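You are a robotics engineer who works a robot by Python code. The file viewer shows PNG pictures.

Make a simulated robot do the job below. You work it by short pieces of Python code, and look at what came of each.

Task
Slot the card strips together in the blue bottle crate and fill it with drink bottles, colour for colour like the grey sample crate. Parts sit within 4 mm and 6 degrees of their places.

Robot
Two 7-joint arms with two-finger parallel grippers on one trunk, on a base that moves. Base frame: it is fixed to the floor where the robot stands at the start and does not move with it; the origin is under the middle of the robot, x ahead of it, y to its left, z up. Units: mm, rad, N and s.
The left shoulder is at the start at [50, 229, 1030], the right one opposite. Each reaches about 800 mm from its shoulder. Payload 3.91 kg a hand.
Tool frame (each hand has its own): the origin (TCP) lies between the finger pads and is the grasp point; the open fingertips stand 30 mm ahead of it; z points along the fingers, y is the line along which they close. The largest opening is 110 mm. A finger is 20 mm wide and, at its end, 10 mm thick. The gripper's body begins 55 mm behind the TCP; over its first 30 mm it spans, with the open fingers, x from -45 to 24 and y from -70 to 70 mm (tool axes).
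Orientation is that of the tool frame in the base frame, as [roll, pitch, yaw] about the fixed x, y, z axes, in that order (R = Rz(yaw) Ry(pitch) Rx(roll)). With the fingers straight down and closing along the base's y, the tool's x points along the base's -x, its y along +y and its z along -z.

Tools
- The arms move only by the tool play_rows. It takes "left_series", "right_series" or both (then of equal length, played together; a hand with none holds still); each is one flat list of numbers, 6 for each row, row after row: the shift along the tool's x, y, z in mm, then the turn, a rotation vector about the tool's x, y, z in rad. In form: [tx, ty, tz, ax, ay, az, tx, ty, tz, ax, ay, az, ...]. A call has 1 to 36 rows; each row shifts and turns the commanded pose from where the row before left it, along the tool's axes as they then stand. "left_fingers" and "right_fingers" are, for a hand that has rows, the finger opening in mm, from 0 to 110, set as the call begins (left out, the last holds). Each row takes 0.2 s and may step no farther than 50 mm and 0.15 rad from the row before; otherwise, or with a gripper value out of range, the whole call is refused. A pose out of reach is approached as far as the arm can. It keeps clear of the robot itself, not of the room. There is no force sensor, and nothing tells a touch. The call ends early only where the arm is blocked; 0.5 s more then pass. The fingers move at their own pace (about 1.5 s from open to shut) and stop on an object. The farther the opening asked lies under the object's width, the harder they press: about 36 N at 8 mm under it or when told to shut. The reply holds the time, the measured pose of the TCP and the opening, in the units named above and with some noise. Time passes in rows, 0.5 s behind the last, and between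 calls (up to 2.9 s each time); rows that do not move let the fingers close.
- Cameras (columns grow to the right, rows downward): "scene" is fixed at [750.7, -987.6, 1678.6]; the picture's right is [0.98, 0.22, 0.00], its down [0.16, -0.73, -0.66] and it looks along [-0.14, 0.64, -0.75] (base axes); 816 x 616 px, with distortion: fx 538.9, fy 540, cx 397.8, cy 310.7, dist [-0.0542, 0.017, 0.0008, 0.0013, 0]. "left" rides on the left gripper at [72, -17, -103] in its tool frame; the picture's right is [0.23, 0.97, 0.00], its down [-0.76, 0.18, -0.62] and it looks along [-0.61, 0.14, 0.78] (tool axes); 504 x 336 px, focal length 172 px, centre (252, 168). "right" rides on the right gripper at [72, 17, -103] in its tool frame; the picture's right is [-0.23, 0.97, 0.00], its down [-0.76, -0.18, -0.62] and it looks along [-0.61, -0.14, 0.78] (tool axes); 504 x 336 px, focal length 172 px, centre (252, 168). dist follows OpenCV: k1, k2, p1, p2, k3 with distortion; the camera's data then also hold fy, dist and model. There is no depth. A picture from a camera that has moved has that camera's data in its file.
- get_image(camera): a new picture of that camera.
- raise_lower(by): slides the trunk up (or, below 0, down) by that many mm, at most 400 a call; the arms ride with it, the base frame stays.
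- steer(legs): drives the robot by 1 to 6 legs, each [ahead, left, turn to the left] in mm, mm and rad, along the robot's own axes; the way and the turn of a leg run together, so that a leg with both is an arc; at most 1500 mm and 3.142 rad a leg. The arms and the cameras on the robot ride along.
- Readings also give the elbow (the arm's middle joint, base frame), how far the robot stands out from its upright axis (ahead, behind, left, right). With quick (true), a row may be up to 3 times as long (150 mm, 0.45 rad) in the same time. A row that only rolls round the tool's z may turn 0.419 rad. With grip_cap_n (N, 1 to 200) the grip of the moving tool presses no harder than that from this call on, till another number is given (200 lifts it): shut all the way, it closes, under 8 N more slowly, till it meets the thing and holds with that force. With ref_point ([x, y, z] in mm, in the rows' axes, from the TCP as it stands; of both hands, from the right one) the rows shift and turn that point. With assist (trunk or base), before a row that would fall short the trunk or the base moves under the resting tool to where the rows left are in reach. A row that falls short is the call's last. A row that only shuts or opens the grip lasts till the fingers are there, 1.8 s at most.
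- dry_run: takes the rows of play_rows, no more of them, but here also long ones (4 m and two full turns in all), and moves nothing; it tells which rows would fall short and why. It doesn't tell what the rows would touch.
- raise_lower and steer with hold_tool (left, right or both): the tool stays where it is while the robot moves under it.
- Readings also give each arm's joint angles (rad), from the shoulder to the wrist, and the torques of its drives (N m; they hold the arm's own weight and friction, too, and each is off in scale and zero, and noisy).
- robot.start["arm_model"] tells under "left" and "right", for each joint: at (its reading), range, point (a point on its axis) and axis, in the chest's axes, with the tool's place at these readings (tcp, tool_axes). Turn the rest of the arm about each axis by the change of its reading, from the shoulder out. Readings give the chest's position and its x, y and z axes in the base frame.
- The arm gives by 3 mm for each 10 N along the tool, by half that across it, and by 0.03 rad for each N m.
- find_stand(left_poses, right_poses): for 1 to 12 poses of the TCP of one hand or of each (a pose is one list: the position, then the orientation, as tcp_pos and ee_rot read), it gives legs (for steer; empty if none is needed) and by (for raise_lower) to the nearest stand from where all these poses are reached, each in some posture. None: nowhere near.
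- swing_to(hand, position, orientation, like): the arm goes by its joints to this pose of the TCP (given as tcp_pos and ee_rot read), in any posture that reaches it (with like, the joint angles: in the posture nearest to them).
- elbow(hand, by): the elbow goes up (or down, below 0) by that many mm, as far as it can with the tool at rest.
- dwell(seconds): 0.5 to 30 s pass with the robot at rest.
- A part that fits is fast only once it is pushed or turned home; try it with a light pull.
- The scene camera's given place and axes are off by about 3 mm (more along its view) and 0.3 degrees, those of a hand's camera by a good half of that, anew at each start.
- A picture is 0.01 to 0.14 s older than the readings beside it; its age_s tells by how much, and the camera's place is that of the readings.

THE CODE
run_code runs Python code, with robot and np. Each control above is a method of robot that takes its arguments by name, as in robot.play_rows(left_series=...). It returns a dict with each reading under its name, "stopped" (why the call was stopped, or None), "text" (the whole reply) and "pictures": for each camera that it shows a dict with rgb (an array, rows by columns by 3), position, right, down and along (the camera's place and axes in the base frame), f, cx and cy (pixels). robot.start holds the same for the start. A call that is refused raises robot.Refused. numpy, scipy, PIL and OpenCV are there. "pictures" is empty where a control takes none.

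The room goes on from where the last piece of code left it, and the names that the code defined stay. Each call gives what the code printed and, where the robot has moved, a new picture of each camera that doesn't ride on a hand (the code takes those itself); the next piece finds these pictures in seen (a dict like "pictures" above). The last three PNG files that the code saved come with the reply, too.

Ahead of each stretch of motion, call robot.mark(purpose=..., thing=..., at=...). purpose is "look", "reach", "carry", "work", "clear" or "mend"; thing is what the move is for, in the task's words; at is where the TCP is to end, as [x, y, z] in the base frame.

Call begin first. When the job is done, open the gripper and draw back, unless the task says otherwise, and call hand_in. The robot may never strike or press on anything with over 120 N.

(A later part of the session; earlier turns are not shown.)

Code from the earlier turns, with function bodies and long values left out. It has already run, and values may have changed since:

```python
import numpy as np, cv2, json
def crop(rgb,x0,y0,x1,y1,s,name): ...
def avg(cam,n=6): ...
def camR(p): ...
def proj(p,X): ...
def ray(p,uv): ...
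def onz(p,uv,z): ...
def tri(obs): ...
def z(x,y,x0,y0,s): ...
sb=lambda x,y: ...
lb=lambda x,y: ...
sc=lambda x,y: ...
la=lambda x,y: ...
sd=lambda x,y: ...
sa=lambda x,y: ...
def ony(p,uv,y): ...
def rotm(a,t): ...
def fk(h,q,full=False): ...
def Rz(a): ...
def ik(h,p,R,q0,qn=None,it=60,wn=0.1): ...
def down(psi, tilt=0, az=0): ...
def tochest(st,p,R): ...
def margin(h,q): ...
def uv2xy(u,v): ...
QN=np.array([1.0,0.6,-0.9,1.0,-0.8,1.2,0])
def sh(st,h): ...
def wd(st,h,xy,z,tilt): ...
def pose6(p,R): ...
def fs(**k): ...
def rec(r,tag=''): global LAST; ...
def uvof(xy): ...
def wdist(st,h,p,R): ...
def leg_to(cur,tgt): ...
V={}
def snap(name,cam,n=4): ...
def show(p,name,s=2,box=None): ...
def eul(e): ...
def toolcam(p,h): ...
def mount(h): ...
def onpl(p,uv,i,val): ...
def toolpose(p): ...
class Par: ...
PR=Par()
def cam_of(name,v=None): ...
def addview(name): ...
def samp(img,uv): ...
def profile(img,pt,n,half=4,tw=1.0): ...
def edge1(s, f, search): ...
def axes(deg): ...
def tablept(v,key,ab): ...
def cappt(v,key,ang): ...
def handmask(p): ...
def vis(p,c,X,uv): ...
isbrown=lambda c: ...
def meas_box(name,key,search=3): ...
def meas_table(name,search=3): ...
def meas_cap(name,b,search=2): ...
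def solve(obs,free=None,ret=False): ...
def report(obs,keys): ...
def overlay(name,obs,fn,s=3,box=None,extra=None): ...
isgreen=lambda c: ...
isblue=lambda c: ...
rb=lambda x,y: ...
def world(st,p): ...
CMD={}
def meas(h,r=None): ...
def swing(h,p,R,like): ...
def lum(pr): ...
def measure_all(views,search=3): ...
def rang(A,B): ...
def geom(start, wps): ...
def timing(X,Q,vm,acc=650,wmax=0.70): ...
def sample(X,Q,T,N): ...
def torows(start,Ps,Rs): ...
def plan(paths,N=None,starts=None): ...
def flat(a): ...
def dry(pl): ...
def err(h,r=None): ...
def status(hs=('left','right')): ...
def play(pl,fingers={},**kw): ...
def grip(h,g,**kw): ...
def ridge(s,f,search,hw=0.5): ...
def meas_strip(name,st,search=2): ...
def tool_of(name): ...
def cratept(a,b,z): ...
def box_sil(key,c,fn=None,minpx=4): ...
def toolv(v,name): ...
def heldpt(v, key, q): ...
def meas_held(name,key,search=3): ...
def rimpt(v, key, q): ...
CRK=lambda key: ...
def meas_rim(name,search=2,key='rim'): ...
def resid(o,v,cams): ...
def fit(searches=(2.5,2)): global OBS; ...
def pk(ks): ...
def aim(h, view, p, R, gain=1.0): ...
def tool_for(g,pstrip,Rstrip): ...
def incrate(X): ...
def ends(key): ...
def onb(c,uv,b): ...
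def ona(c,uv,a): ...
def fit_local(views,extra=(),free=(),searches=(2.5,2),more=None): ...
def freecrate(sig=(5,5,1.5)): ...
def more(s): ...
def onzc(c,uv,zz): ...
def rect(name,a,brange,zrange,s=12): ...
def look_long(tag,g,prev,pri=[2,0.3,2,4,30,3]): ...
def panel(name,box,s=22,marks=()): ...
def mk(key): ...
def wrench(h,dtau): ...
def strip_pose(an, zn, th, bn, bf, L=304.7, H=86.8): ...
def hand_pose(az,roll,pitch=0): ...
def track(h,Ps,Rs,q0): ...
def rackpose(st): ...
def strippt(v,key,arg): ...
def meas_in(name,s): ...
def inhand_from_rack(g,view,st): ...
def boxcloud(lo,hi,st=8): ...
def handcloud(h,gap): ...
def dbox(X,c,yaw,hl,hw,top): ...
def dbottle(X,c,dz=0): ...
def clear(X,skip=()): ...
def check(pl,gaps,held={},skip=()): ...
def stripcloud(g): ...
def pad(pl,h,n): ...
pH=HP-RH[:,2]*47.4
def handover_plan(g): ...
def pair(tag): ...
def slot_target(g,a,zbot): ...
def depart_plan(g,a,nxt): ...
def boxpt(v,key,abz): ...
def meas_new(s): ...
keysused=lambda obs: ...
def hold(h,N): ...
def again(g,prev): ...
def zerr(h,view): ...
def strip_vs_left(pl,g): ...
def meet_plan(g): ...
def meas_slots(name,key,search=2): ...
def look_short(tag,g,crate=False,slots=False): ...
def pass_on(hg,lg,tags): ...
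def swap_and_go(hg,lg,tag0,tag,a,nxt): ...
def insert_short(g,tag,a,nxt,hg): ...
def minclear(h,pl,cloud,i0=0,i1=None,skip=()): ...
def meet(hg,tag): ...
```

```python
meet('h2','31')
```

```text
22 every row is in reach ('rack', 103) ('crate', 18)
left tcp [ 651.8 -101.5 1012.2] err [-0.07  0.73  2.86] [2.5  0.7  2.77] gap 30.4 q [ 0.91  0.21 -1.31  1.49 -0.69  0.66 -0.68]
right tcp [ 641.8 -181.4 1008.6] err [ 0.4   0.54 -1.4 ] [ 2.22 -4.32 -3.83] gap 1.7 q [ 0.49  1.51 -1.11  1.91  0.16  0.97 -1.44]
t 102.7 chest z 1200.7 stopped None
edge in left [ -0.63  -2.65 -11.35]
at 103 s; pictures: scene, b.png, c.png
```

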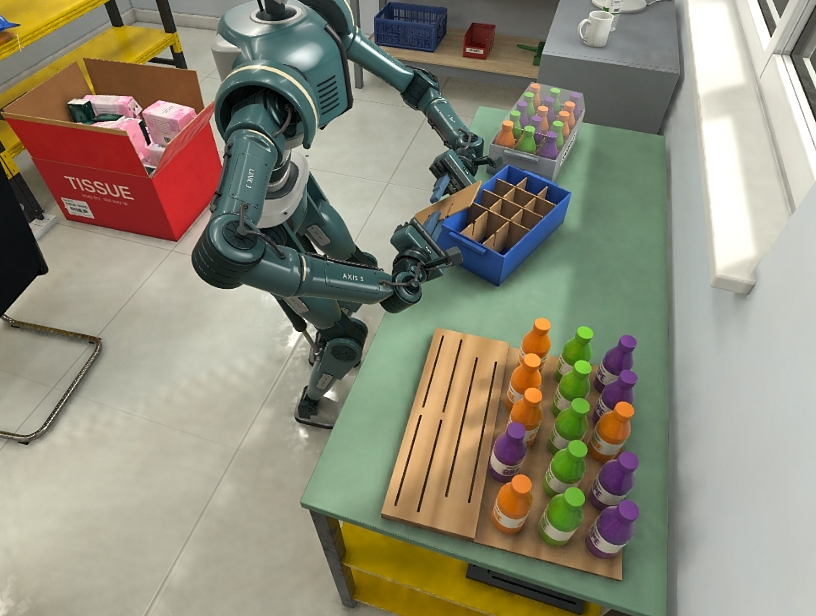

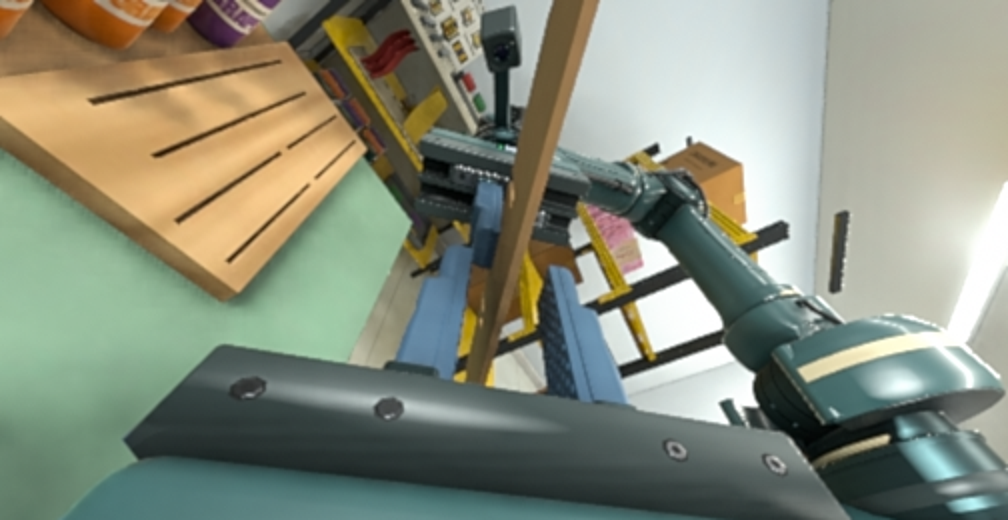

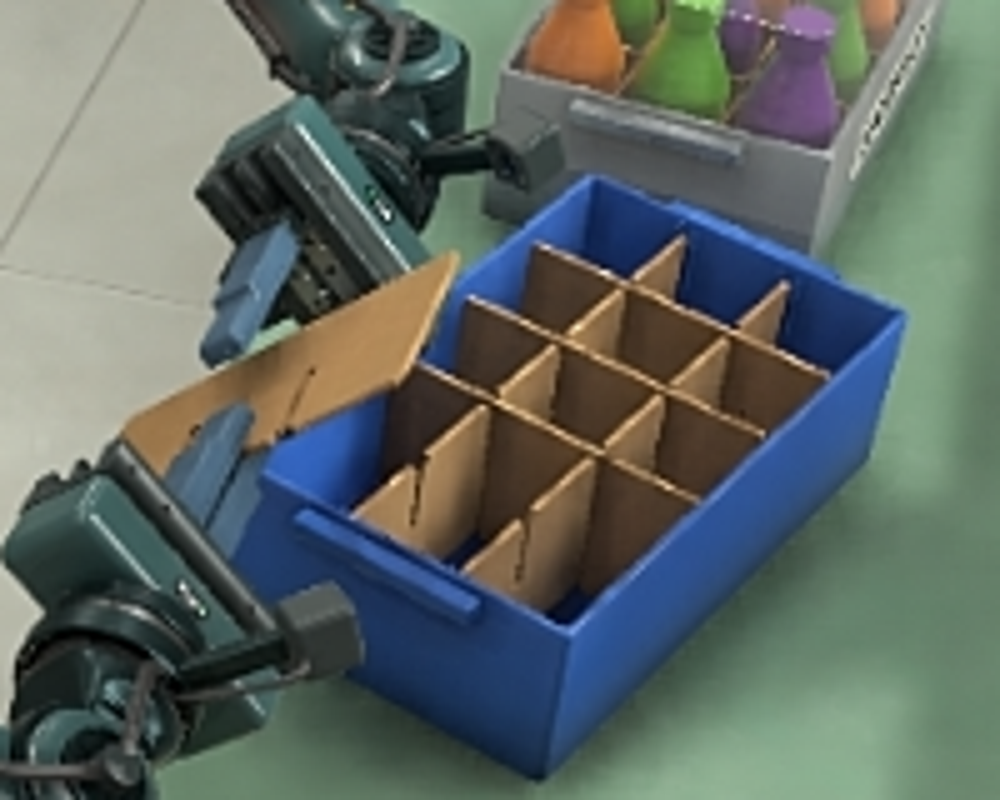

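```python
def sil(c,xy,prof):
    d=np.array(xy)-c['position'][:2]; D=np.linalg.norm(d); d/=D; n=np.array([d[1],-d[0]]); out=[]
    for s in (-1,1):
        out.append(np.array([[*(np.array(xy)+r*(s*n*np.sqrt(max(0,1-(r/D)**2))-d*r/D)),z_] for r,z_ in prof]))
    return out
def ring(xy,r,z_): t=np.linspace(0,2*np.pi,40); return np.c_[xy[0]+r*np.cos(t),xy[1]+r*np.sin(t),np.full(40,z_)]
prof=[(15,919),(15,905),(12.5,903),(13,896),(27.5,860),(27.5,772)]
ex=[]
for b in ['O5','G5','P5']:
    xy=PR.v['b_'+b]; ex+=sil(cam_of('S0'),xy,prof)+[ring(xy,27.5,769)]
overlay('S31',[],'a.png',8,(485,465,650,570),ex)
ex=[]
for b in ['O3','G3','G4','P4b']:
    xy=PR.v['b_'+b]; ex+=sil(cam_of('R3'),xy,prof)+[ring(xy,15,905)]
overlay('R3',[],'b.png',6,(300,20,504,230),ex)
ex=[]
for b in ['O1','G1','P1']:
    xy=PR.v['b_'+b]; ex+=sil(cam_of('L1'),xy,prof)+[ring(xy,27.5,769)]
overlay('L1',[],'c.png',12,(30,35,125,130),ex)
```

```text
at 103 s; pictures: a.png, b.png, c.png
```

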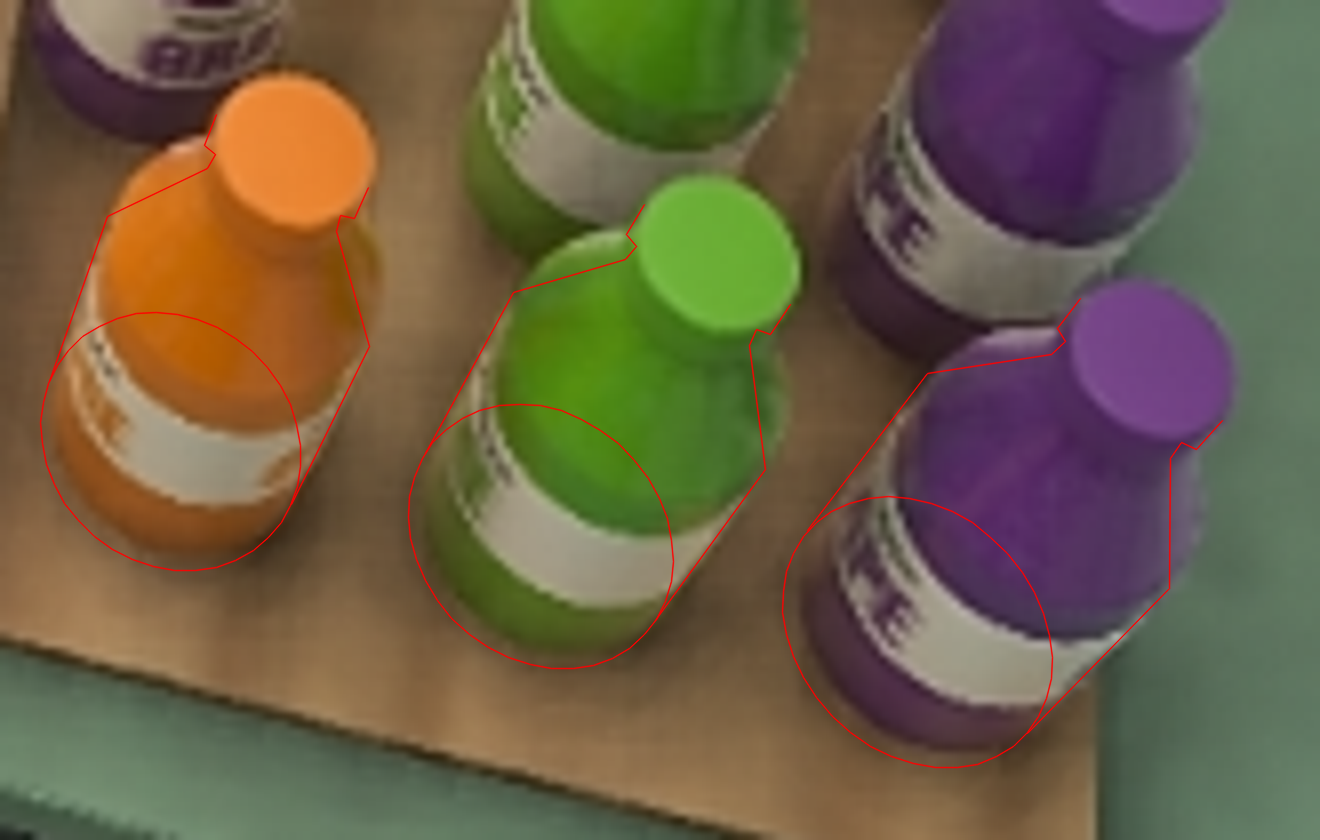

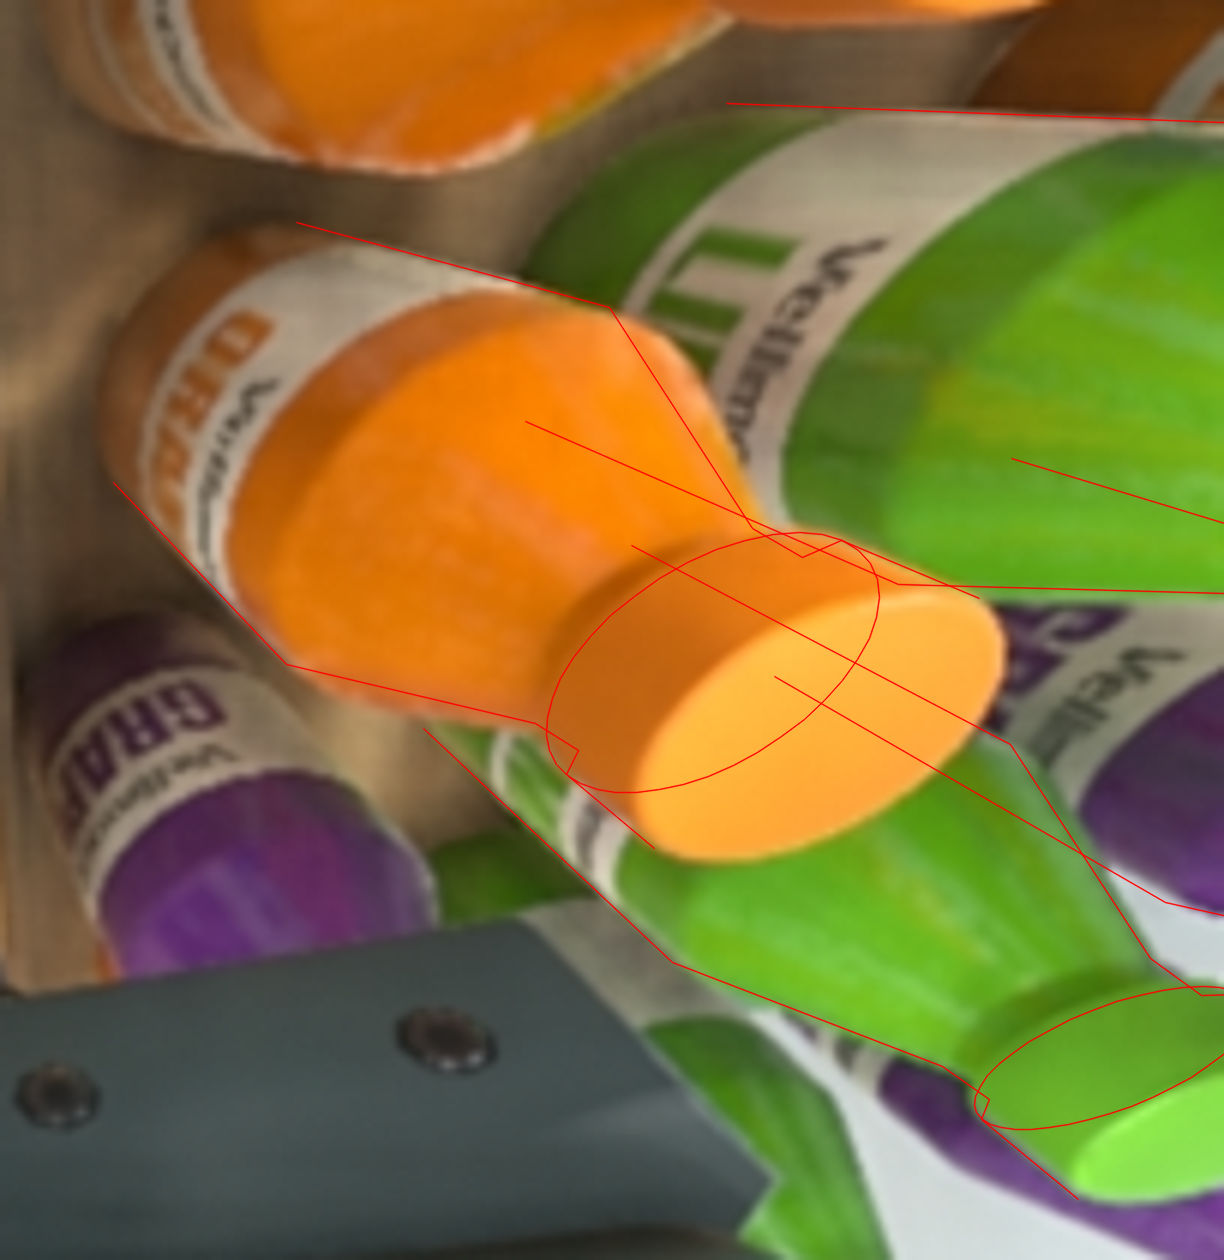

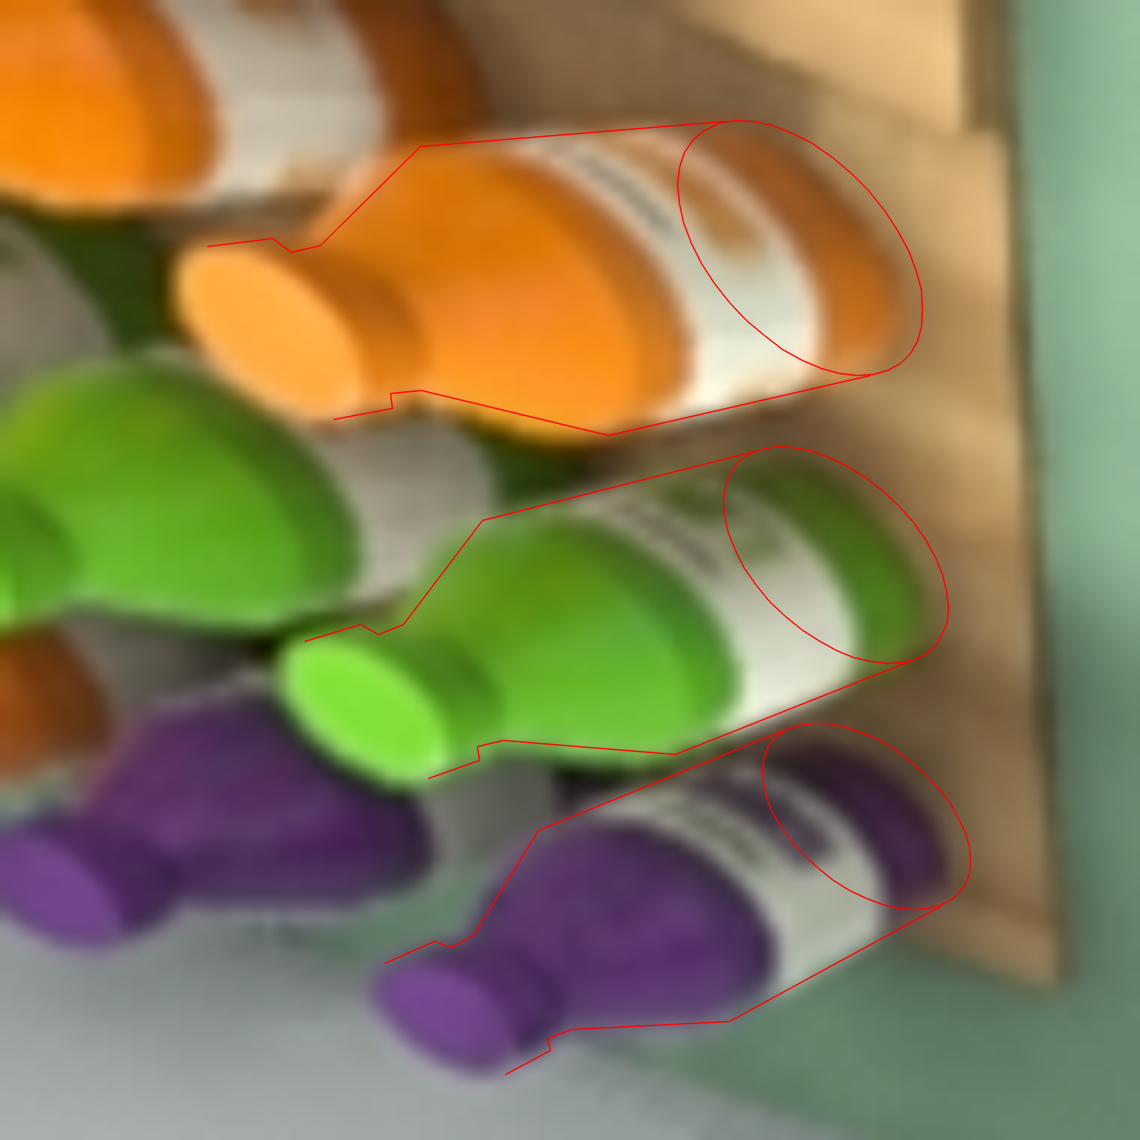

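```python
PROF=np.array([[0,919],[15,919],[15,903],[14,897],[27.2,860],[27.2,760]])
# sample, from the near end (a=-124) to the far end, each row from the robot's side (b=-62) outward
SAMPLE={-124:'OGP',-62:'GPG',0:'POO',62:'GPO',124:'OGP'}
JOBS=[('O1',124,-62),('G1',124,0),('P1',124,62),('G2',62,-62),('P2',62,0),('O2',62,62),('O3',0,0),('P4',0,-62),('O3b',0,62),('G3',-62,-62),('P4b',-62,0),('G4',-62,62),('O5',-124,-62),('G5',-124,0),('P5',-124,62)]
assert all(SAMPLE[a][b//62+1]==n[0] for n,a,b in JOBS) and len({n for n,_,_ in JOBS})==15 and len({(a,b) for _,a,b in JOBS})==15
def azto(st,xy): d=np.array(xy[:2])-sh(st,'right')[:2]; return np.degrees(np.arctan2(d[1],d[0]))
def bpose(xy,zc,tilt,az):
    R=down(az,tilt,az); return np.r_[xy[:2],zc]-19*R[:,2],R
def need(st,xy):
    for t in range(0,50):
        if max(wdist(st,'right',*bpose(xy,zc,t,azto(st,xy))) for zc in (911,1030))<572: return t
    return 99
for hd in (35,40,45,50,55,60):
    for v in (400,430,460,490,520):
        st=(*uv2xy(-315,v),np.radians(hd),1200)
        ts=[max(need(st,PR.v['b_'+n]),need(st,cratept(a,b,0))) for n,a,b in JOBS]
        if max(ts)<38: print(hd,v,np.array(st[:2]),ts,'nearest',round(min(wdist(st,'right',*bpose(PR.v['b_'+n],1030,max(t,15),azto(st,PR.v['b_'+n]))) for (n,a,b),t in zip(JOBS,ts))))
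```

```text
40 490 [ 243.86 -152.84] [24, 27, 32, 6, 11, 13, 0, 0, 13, 0, 23, 2, 0, 12, 34] nearest 361
45 460 [ 240.96 -182.7 ] [26, 28, 33, 7, 10, 14, 0, 0, 9, 0, 19, 0, 0, 8, 29] nearest 345
45 490 [ 243.86 -152.84] [18, 20, 25, 0, 9, 7, 0, 0, 11, 0, 21, 1, 0, 12, 33] nearest 371
50 430 [ 238.06 -212.56] [28, 30, 34, 9, 11, 15, 0, 0, 6, 0, 15, 0, 0, 4, 25] nearest 331
50 460 [ 240.96 -182.7 ] [19, 22, 26, 2, 6, 8, 0, 0, 8, 0, 18, 0, 0, 8, 29] nearest 360
50 490 [ 243.86 -152.84] [12, 14, 18, 0, 7, 2, 0, 0, 10, 0, 21, 1, 0, 13, 34] nearest 373
55 400 [ 235.16 -242.42] [31, 32, 36, 11, 13, 16, 0, 0, 4, 0, 12, 0, 0, 1, 21] nearest 316
55 430 [ 238.06 -212.56] [21, 23, 27, 3, 5, 9, 0, 0, 5, 0, 15, 0, 0, 5, 25] nearest 346
55 460 [ 240.96 -182.7 ] [13, 16, 20, 0, 5, 3, 0, 0, 7, 0, 18, 0, 0, 9, 30] nearest 366
55 490 [ 243.86 -152.84] [6, 8, 13, 0, 6, 0, 0, 0, 9, 0, 21, 2, 0, 14, 35] nearest 367
60 400 [ 235.16 -242.42] [24, 25, 29, 5, 7, 10, 0, 0, 4, 0, 12, 0, 0, 3, 22] nearest 332
60 430 [ 238.06 -212.56] [15, 17, 21, 0, 3, 4, 0, 0, 5, 0, 15, 0, 0, 7, 27] nearest 361
60 460 [ 240.96 -182.7 ] [8, 10, 14, 0, 4, 0, 0, 0, 7, 0, 19, 0, 0, 11, 31] nearest 361
60 490 [ 243.86 -152.84] [0, 3, 8, 0, 6, 0, 0, 0, 10, 0, 23, 3, 0, 16, 37] nearest 364
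at 103 s; pictures: none, as the robot has not moved
```

```python
ST2=[235.7,-202.7,np.radians(55),1200]; TILT=25
ST=[256.3,30,0.122,1200]
def carry_over(st_from,st_to,p,R):
    pc,Rc=tochest(st_from,p,R); return world(st_to,pc),Rz(st_to[2])@Rc
pO,RO=bpose(PR.v['b_O1'],911+95,TILT,azto(ST2,PR.v['b_O1'])); pR2,RR2=carry_over(ST2,ST,pO,RO); print(pR2)
for n,a,b in JOBS:
    out=[]
    for xy in (PR.v['b_'+n],cratept(a,b,0)):
        for zc in (911,1030):
            q,e1,e2=ik('right',*tochest(ST2,*bpose(xy,zc,TILT,azto(ST2,xy))),np.array([.9,1.5,-1.3,1.2,-1.5,1.,0]) if xy[1]<-200 else QN,None); out.append((round(e1,1),margin('right',q).min().round(2),q[3].round(2)))
    print(n,[tuple(float(x) for x in o_) for o_ in out])
_dp=depart_plan
def depart_plan(g,a,nxt):
    d=_dp(g,a,nxt)
    if not nxt: d['right']+=[dict(p=pR2,R=RR2)]
    return d
pass_on('h2','k2',['31']); pl=plan(depart_plan('k2',-93,None)); print(dry(pl)); check(pl,{'left':2,'right':44},{'left':stripcloud('k2')})
print(track('right',*pl['right'],LAST['right_joint angles'])[::3])
```

```text
[ 599.6  -509.97 1023.22]
O1 [(0.0, 0.46, 2.06), (0.0, 0.4, 2.11), (0.0, 0.85, 1.01), (0.0, 0.78, 1.08)]
G1 [(0.0, 0.74, 1.74), (0.0, 0.62, 1.79), (0.0, 0.92, 0.96), (0.0, 0.78, 1.03)]
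P1 [(0.0, 0.93, 1.36), (0.0, 0.78, 1.41), (0.0, 0.82, 0.85), (0.0, 0.79, 0.93)]
G2 [(0.0, 0.61, 1.71), (0.0, 0.47, 1.76), (0.0, 0.86, 1.4), (0.0, 0.74, 1.46)]
P2 [(0.0, 0.81, 1.33), (0.0, 0.69, 1.39), (0.0, 0.87, 1.36), (0.0, 0.73, 1.41)]
O2 [(0.0, 0.45, 2.06), (0.0, 0.27, 2.12), (0.0, 0.9, 1.28), (0.0, 0.73, 1.34)]
O3 [(0.0, 0.38, 1.95), (0.0, 0.19, 2.0), (0.0, 0.77, 1.67), (0.0, 0.68, 1.72)]
P4 [(0.0, 0.31, 1.9), (0.0, 0.06, 1.95), (0.0, 0.76, 1.71), (0.0, 0.69, 1.76)]
O3b [(0.0, 0.72, 1.29), (0.0, 0.59, 1.35), (0.0, 0.8, 1.59), (0.0, 0.67, 1.64)]
G3 [(0.0, 0.53, 1.63), (0.0, 0.37, 1.68), (0.0, 0.55, 1.97), (0.0, 0.49, 2.02)]
P4b [(0.0, 0.72, 1.08), (0.0, 0.56, 1.14), (0.0, 0.59, 1.93), (0.0, 0.53, 1.98)]
G4 [(0.0, 0.51, 1.49), (0.0, 0.31, 1.55), (0.0, 0.66, 1.85), (0.0, 0.61, 1.91)]
O5 [(0.0, 0.38, 1.62), (0.0, 0.09, 1.67), (0.0, 0.31, 2.2), (0.0, 0.26, 2.26)]
G5 [(0.0, 0.53, 1.29), (0.0, 0.31, 1.34), (0.0, 0.35, 2.16), (0.0, 0.3, 2.22)]
P5 [(0.0, 0.76, 0.79), (0.0, 0.6, 0.87), (0.0, 0.43, 2.08), (0.0, 0.37, 2.14)]
[[ -0.63  -2.65 -11.37  -1.68  -2.23   4.16]]
every row is in reach
0 lt:('crate', 88) lo:('crate', 122) rt:('rack', 169) hands:46
1 lt:('crate', 89) lo:('crate', 106) rt:('rack', 172) hands:103
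2 lt:('crate', 96) lo:('crate', 100) rt:('rack', 179) hands:136
3 lt:('crate', 103) lo:('crate', 99) rt:('rack', 187) hands:161
4 lt:('crate', 111) lo:('crate', 98) rt:('rack', 192) hands:183
5 lt:('crate', 119) lo:('crate', 94) rt:('rack', 191) hands:203
6 lt:('crate', 117) lo:('crate', 87) rt:('rack', 191) hands:224
7 lt:('crate', 114) lo:('crate', 76) rt:('rack', 191) hands:245
8 lt:('crate', 111) lo:('crate', 66) rt:('rack', 192) hands:267
9 lt:('crate', 110) lo:('crate', 58) rt:('rack', 193) hands:291
10 lt:('crate', 109) lo:('crate', 54) rt:('rack', 195) hands:315
11 lt:('crate', 107) lo:('crate', 54) rt:('rack', 198) hands:330
12 lt:('crate', 106) lo:('crate', 55) rt:('rack', 201) hands:336
13 lt:('crate', 104) lo:('crate', 56) rt:('rack', 205) hands:344
14 lt:('crate', 100) lo:('crate', 56) rt:('rack', 210) hands:356
15 lt:('crate', 84) lo:('crate', 40) rt:('rack', 212) hands:380
16 lt:('crate', 61) lo:('crate', 17) rt:('P4', 210) hands:401
17 lt:('crate', 50) lo:('crate', 6) rt:('P4', 209) hands:405
[[ 0.48  1.54 -1.12  1.89  0.17  1.01 -1.44  0.  ]
 [ 0.43  1.83 -1.18  1.94  0.31  0.96 -1.45  0.  ]
 [ 0.41  2.07 -1.21  2.07  0.41  0.71 -1.35  0.  ]
 [ 0.34  2.26 -1.16  2.17  0.44  0.42 -1.18  0.  ]
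 [ 0.13  2.44 -1.02  2.23  0.47  0.16 -0.93  0.  ]
 [-0.2   2.57 -0.92  2.18  0.57  0.03 -0.68 24.07]]
at 103 s; pictures: scene
```

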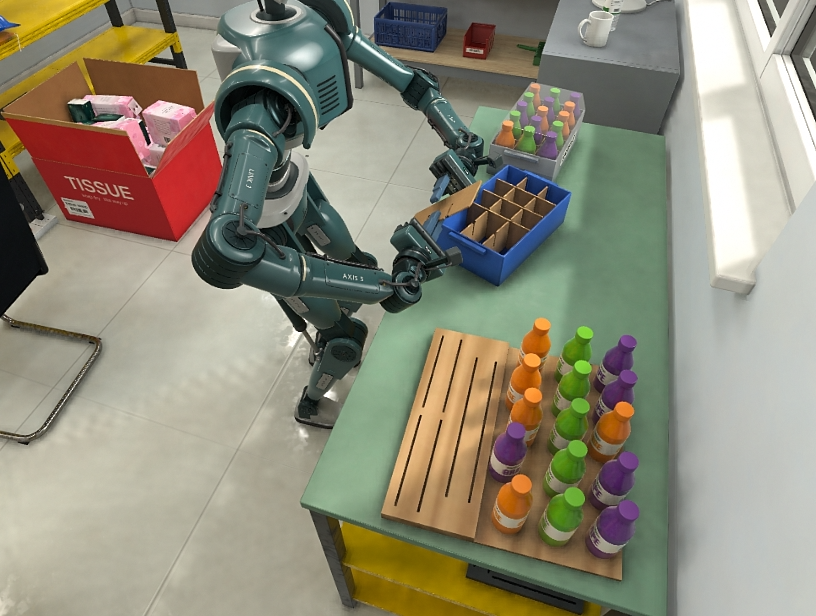

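```python
def choose(st):
    out={}
    for n,a,b in JOBS:
        best=None; xp=PR.v['b_'+n]; xc=cratept(a,b,0)
        for t in range(0,34,2):
            cs=[]
            for xy in (xp,xc):
                r0=azto(st,xy); c={}
                for az in range(-50,90,5):
                    d=[wdist(st,'right',*bpose(xy,zc,t,az)) for zc in (911,1030)]
                    c[az]=max(0,max(d)-545)**2/150+max(0,420-min(d))**2/600+((az-r0-10)/70)**2+(1e3 if max(d)>574 else 0)
                cs.append(c)
            for a1 in cs[0]:
                for a2 in cs[1]:
                    c=cs[0][a1]+cs[1][a2]+(t/14)**2+((a2-a1)/80)**2
                    if best is None or c<best[0]: best=(c,t,a1,a2)
        out[n]=best[1:]
    return out
LEAN=choose(ST2)
QS=np.array([.9,1.5,-1.3,1.2,-1.5,1.,0])
for n,a,b in JOBS:
    t,a1,a2=LEAN[n]; s=''
    for xy,az in ((PR.v['b_'+n],a1),(cratept(a,b,0),a2)):
        q,e1,e2=ik('right',*tochest(ST2,*bpose(xy,970,t,az)),QS if xy[1]<-200 else QN,None); s+=f' {round(wdist(ST2,"right",*bpose(xy,911,t,az)))} {q}'
    print(n,LEAN[n],s)
t,a1,a2=LEAN['O1']; pO,RO=bpose(PR.v['b_O1'],911+80,t,a1); pR2,RR2=carry_over(ST2,ST,pO,RO); print(pR2)
def depart_plan(g,a,nxt):
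    d=_dp(g,a,nxt)
    if not nxt: d['right']+=[dict(p=(d['right'][0]['p']+pR2)/2+[35,0,-20],r=120),dict(p=pR2,R=RR2)]
    return d
pl=plan(depart_plan('k2',-93,None)); print(len(pl['left'][0]),dry(pl))
print(track('right',*pl['right'],LAST['right_joint angles'])[::2])
```

```text
O1 (26, 75, 60)  425 [ 0.99  2.08 -1.44  1.78 -0.98  0.83 -0.89] 550 [ 1.5   0.49 -1.59  1.09 -1.84  1.11  0.59]
G1 (28, 30, 50)  434 [ 0.86  1.99 -1.3   1.74 -1.49  0.67  0.26] 551 [ 1.51  0.57 -1.61  1.09 -1.89  1.09  0.7 ]
P1 (32, 25, 45)  496 [ 0.86  1.82 -1.25  1.44 -1.46  0.68  0.2 ] 552 [ 1.49  0.66 -1.61  1.08 -1.95  1.02  0.72]
G2 (8, 20, 50)  489 [ 0.86  1.93 -1.25  1.45 -1.3   1.12  0.13] 547 [ 1.57  0.48 -1.65  1.09 -1.63  1.39  0.71]
P2 (12, 5, 35)  548 [ 0.9   1.71 -1.15  1.09 -1.44  1.2   0.28] 543 [ 1.56  0.59 -1.64  1.13 -1.71  1.37  0.91]
O2 (14, 60, 50)  419 [ 0.95  2.21 -1.46  1.8  -1.12  0.91 -0.63] 548 [ 1.52  0.71 -1.56  1.09 -1.71  1.31  0.49]
O3 (0, 10, 40)  457 [ 0.84  2.17 -1.42  1.61 -1.16  1.1   0.16] 523 [ 1.59  0.7  -1.68  1.26 -1.52  1.48  0.82]
P4 (0, 5, 40)  470 [ 0.82  2.27 -1.57  1.55 -1.02  1.03  0.  ] 514 [ 1.61  0.6  -1.7   1.31 -1.51  1.47  0.97]
O3b (14, 0, 30)  548 [ 0.83  1.84 -1.27  1.09 -1.27  1.06  0.22] 491 [ 1.54  0.88 -1.61  1.44 -1.79  1.38  1.03]
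G3 (0, 15, 45)  530 [ 0.78  1.93 -1.29  1.21 -1.14  1.24 -0.06] 454 [ 1.61  0.77 -1.69  1.63 -1.55  1.47  1.04]
P4b (22, -20, -5)  554 [ 0.78  1.92 -1.43  1.06 -1.19  0.84  0.45] 425 [ 1.66  0.81 -1.81  1.77 -1.89  1.56  2.04]
G4 (4, 0, 30)  546 [ 0.79  2.01 -1.48  1.11 -0.97  1.12 -0.04] 466 [ 1.55  1.   -1.62  1.57 -1.64  1.48  1.01]
O5 (0, 0, 35)  532 [ 0.83  2.18 -1.72  1.2  -0.82  1.08 -0.26] 393 [ 1.6   0.92 -1.68  1.91 -1.58  1.49  1.34]
G5 (14, -35, -45)  547 [ 0.82  2.08 -1.64  1.1  -0.99  0.91  0.48] 410 [ 1.69  0.9  -1.81  1.84 -1.65  1.63  2.68]
P5 (32, -30, -40)  558 [ 0.77  1.97 -1.62  1.04 -1.18  0.59  0.59] 424 [ 1.76  0.85 -1.98  1.79 -1.81  1.75  2.58]
[ 597.32 -519.92 1008.08]
16 every row is in reach
[[ 0.49  1.53 -1.11  1.9   0.16  1.   -1.44  0.  ]
 [ 0.47  1.63 -1.12  1.81  0.15  1.11 -1.43  0.  ]
 [ 0.46  1.73 -1.11  1.76  0.05  1.08 -1.38  0.  ]
 [ 0.45  1.83 -1.08  1.77 -0.05  0.99 -1.33  0.  ]
 [ 0.42  1.94 -1.07  1.8  -0.15  0.9  -1.29  0.  ]
 [ 0.39  2.04 -1.06  1.82 -0.24  0.8  -1.26  0.  ]
 [ 0.37  2.15 -1.09  1.83 -0.32  0.7  -1.26  0.  ]
 [ 0.38  2.21 -1.15  1.8  -0.39  0.65 -1.27  0.  ]]
at 103 s; pictures: scene
```

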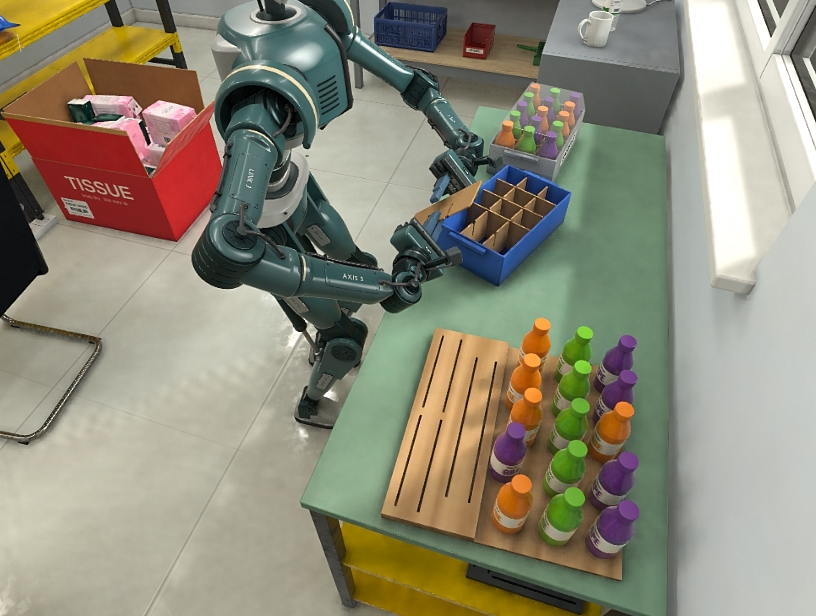

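```python
LEAN['P4b']=(22,-20,20); LEAN['G5']=(14,-30,15); LEAN['P5']=(31,-30,10); LEAN['O1']=(25,70,60)
o=swap_and_go('h2','k2','31','32',-93,None)
```

```text
left tcp [ 653.4 -100.5 1009.6] err [1.53 1.73 0.26] [4.85 1.38 4.77] gap 2.1 q [ 0.91  0.21 -1.31  1.49 -0.69  0.65 -0.68]
right tcp [ 641.6 -180.1 1009.4] err [ 0.2   1.84 -0.6 ] [ 9.27 -2.31  1.19] gap 1.7 q [ 0.49  1.51 -1.11  1.91  0.16  0.98 -1.44]
t 103.4 chest z 1200.7 stopped None
[[ -0.63  -2.65 -11.37  -1.68  -2.23   4.16]
 [ -0.56   1.33 -10.29   1.44  -2.03   3.32]]
16 every row is in reach
left tcp [738.2  23.3 941.9] err [ 0.4   1.27 -1.2 ] [-0.46  0.39  6.  ] gap 1.9 q [ 1.82 -0.13 -2.18  1.22 -1.07  1.09  0.54]
right tcp [ 599.3 -519.2 1007.8] err [ 1.98  0.72 -0.28] [ 3.88 -0.51 -0.49] gap 23.5 q [ 0.41  2.21 -1.16  1.78 -0.44  0.66 -1.24]
t 108.0 chest z 1198.6 stopped None
k2 [  0.47   0.92 -11.1    4.7    3.53   1.57] [0.48 0.15 0.42 1.75 4.21 2.21]
[[-93.75 -90.68 865.85]
 [-92.8   90.75 867.  ]
 [-93.3   -0.52 953.2 ]]
L32 crate:-0.16/0.34 table:0.77/0.16 k2@L32:-0.09/0.12 k2@L32:-0.13/0.25 rim:0.20/0.20 rim:0.01/0.12 rim:-0.52/0.12 st_N:-0.07/0.13 st_N:-0.11/0.51 st_F:0.11/0.17 st_F:-0.10/0.18
S32 k2@L32:0.02/0.07 k2@L32:0.12/0.39 k2@L32:-0.21/0.10 crate:0.19/0.08 crate:-0.22/0.08 crate:0.18/0.05 crate:-0.12/0.05 crate:0.25/0.30 crate:0.14/0.16 rim:-0.52/0.19 rim:-0.14/0.21 rim:-0.07/0.22
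[15.13, 1.0, 4.1, -2.26, 0.09, -0.11, -0.01]
at 108 s; pictures: scene, a.png, c.png
```

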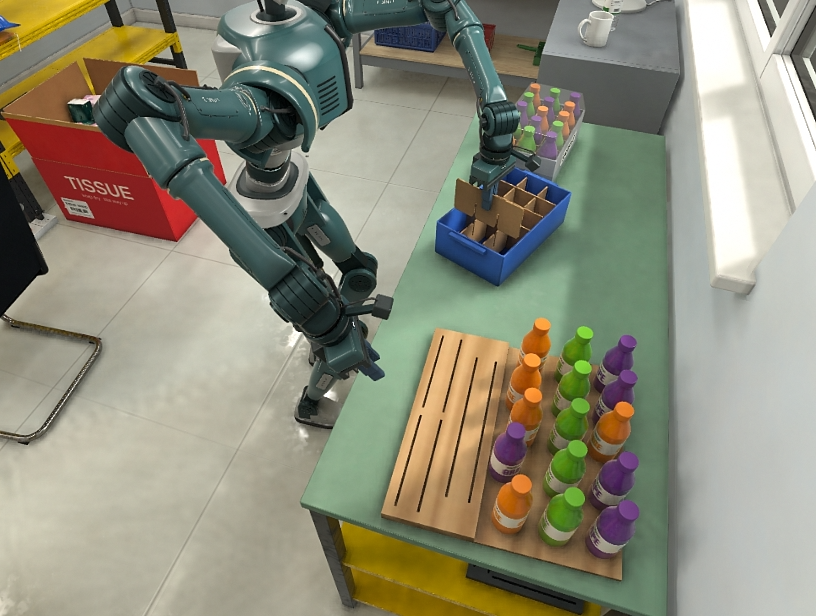

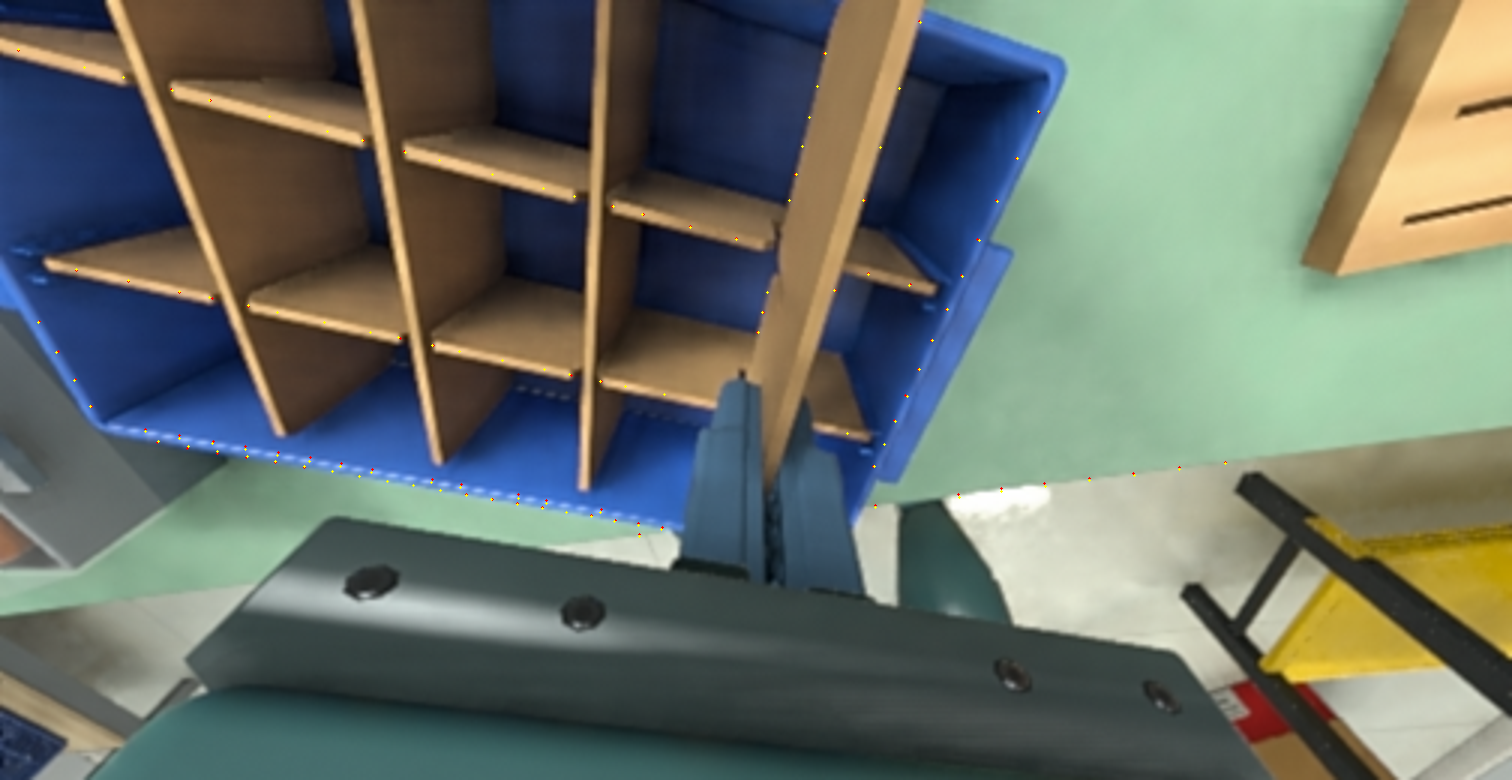

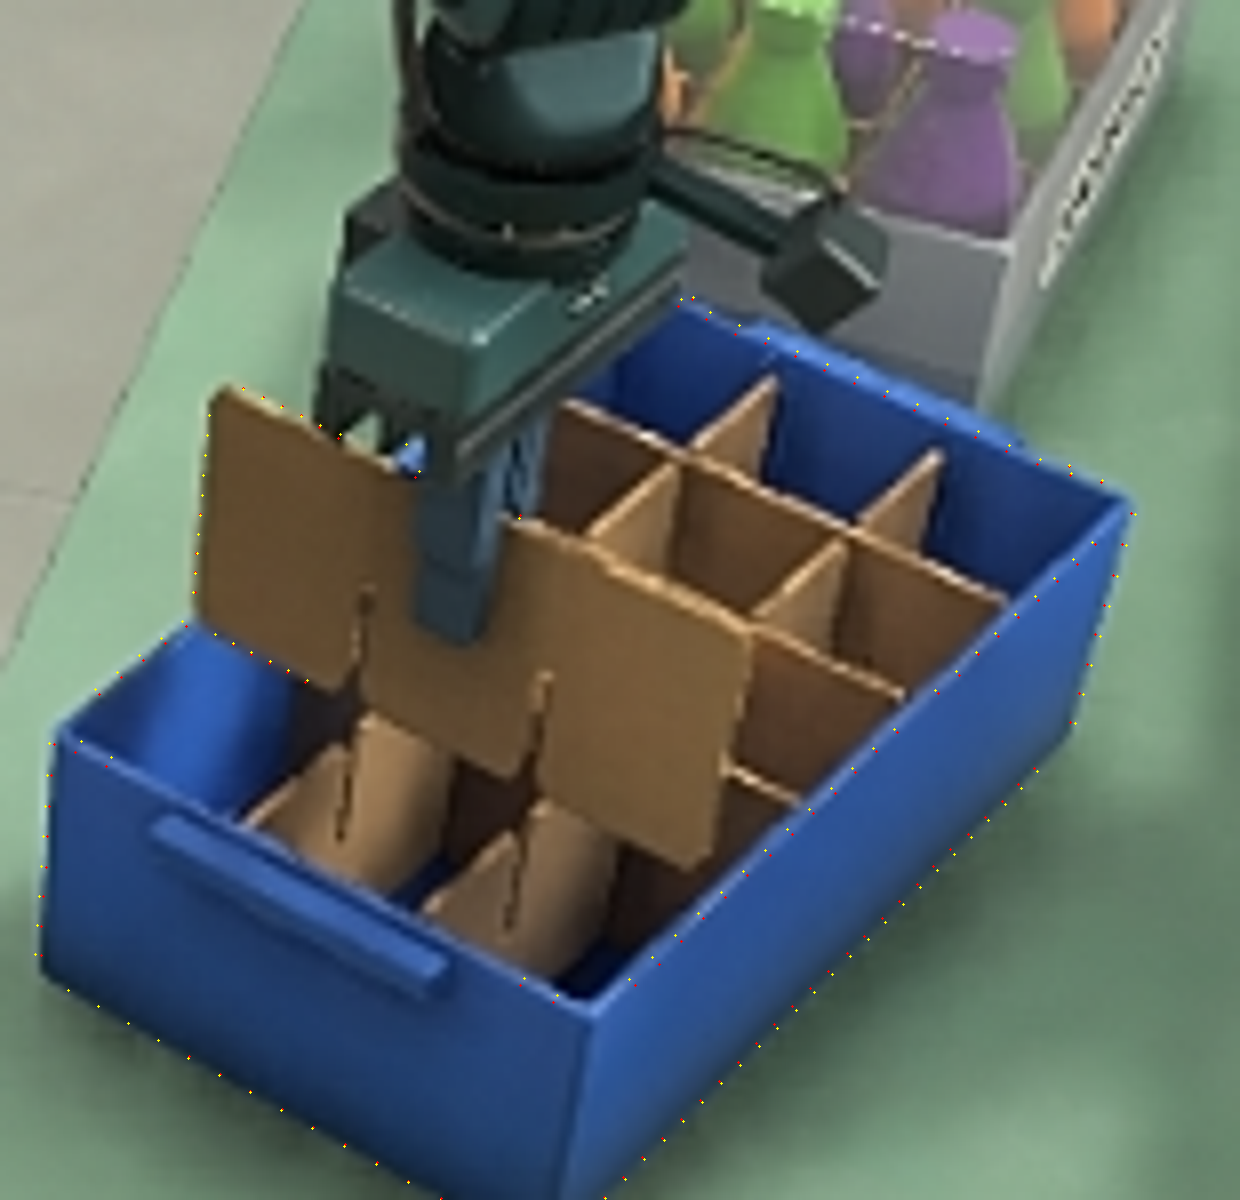

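```python
GA,GB,GY=-0.9,0.9,0.04
insert_short('k2','32',-93,None,None)
```

```text
corr [ 0.91 -1.17 -2.06]
left tcp [738.7  20.2 917.5] err [-0.01 -0.66  0.46] [-2.63  0.01  3.57] gap 1.9 q [ 1.75 -0.14 -2.18  1.18 -1.12  1.08  0.53]
right tcp [ 599.4 -518.8 1007.7] err [ 2.08  1.12 -0.38] [ 3.88 -0.51 -0.49] gap 23.5 q [ 0.41  2.21 -1.16  1.78 -0.44  0.66 -1.24]
t 109.3 chest z 1198.2 stopped None
k2b [  1.12   1.02 -11.12   5.46   2.34   1.14] [0.47 0.17 0.39 1.82 5.8  2.04]
[[-93.98 -88.95 841.39]
 [-94.17  92.49 841.16]
 [-94.3    1.88 928.06]]
L32b table:0.98/0.26 k2b@L32b:-0.04/0.13 k2b@L32b:-0.03/0.10 rim:0.17/0.14 st_N:-0.00/0.16 st_N:-0.06/0.72 st_F:0.33/0.19 st_F:-0.12/0.12
S32b k2b@L32b:-0.08/0.13 k2b@L32b:-0.65/0.67 k2b@L32b:0.01/0.46 k2b@L32b:-0.13/0.14 crate:0.18/0.07 crate:-0.21/0.07 crate:0.19/0.04 crate:0.28/0.23 crate:0.13/0.14 rim:-0.51/0.17 rim:-0.05/0.18 rim:-0.07/0.22
[14.53, 0.62, 4.37, -2.39, 0.11, -0.12, 0.01]
off 0.17651373941717452 -0.8707462822058204
left tcp [736.6  20.  843.1] err [-1.7  -1.21  2.54] [-4.14 -4.86  2.57] gap 1.9 q [ 1.53 -0.15 -2.14  1.07 -1.31  1.06  0.54]
t 111.4 chest z 1197.9 stopped None
k2c [  1.14   1.04 -12.11   5.47 -16.38   1.87] [ 1.    0.23  0.64  4.   10.75  2.56]
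[[-96.79 -90.28 770.62]
 [-96.99  91.14 767.87]
 [-97.06   1.75 856.01]]
L32c table:0.62/0.28 k2c@L32c:-0.02/0.14 st_F:0.01/0.04
S32c k2c@L32c:-0.06/0.06 crate:0.20/0.08 crate:-0.20/0.07 crate:0.18/0.04 crate:-0.10/0.05 crate:0.14/0.10 crate:0.12/0.15 rim:-0.48/0.14 rim:-0.15/0.23 rim:-0.05/0.21
[12.72, -0.57, 3.36, -0.92, -0.09, -0.4, 0.15]
at 111 s; pictures: scene, a.png, c.png
```

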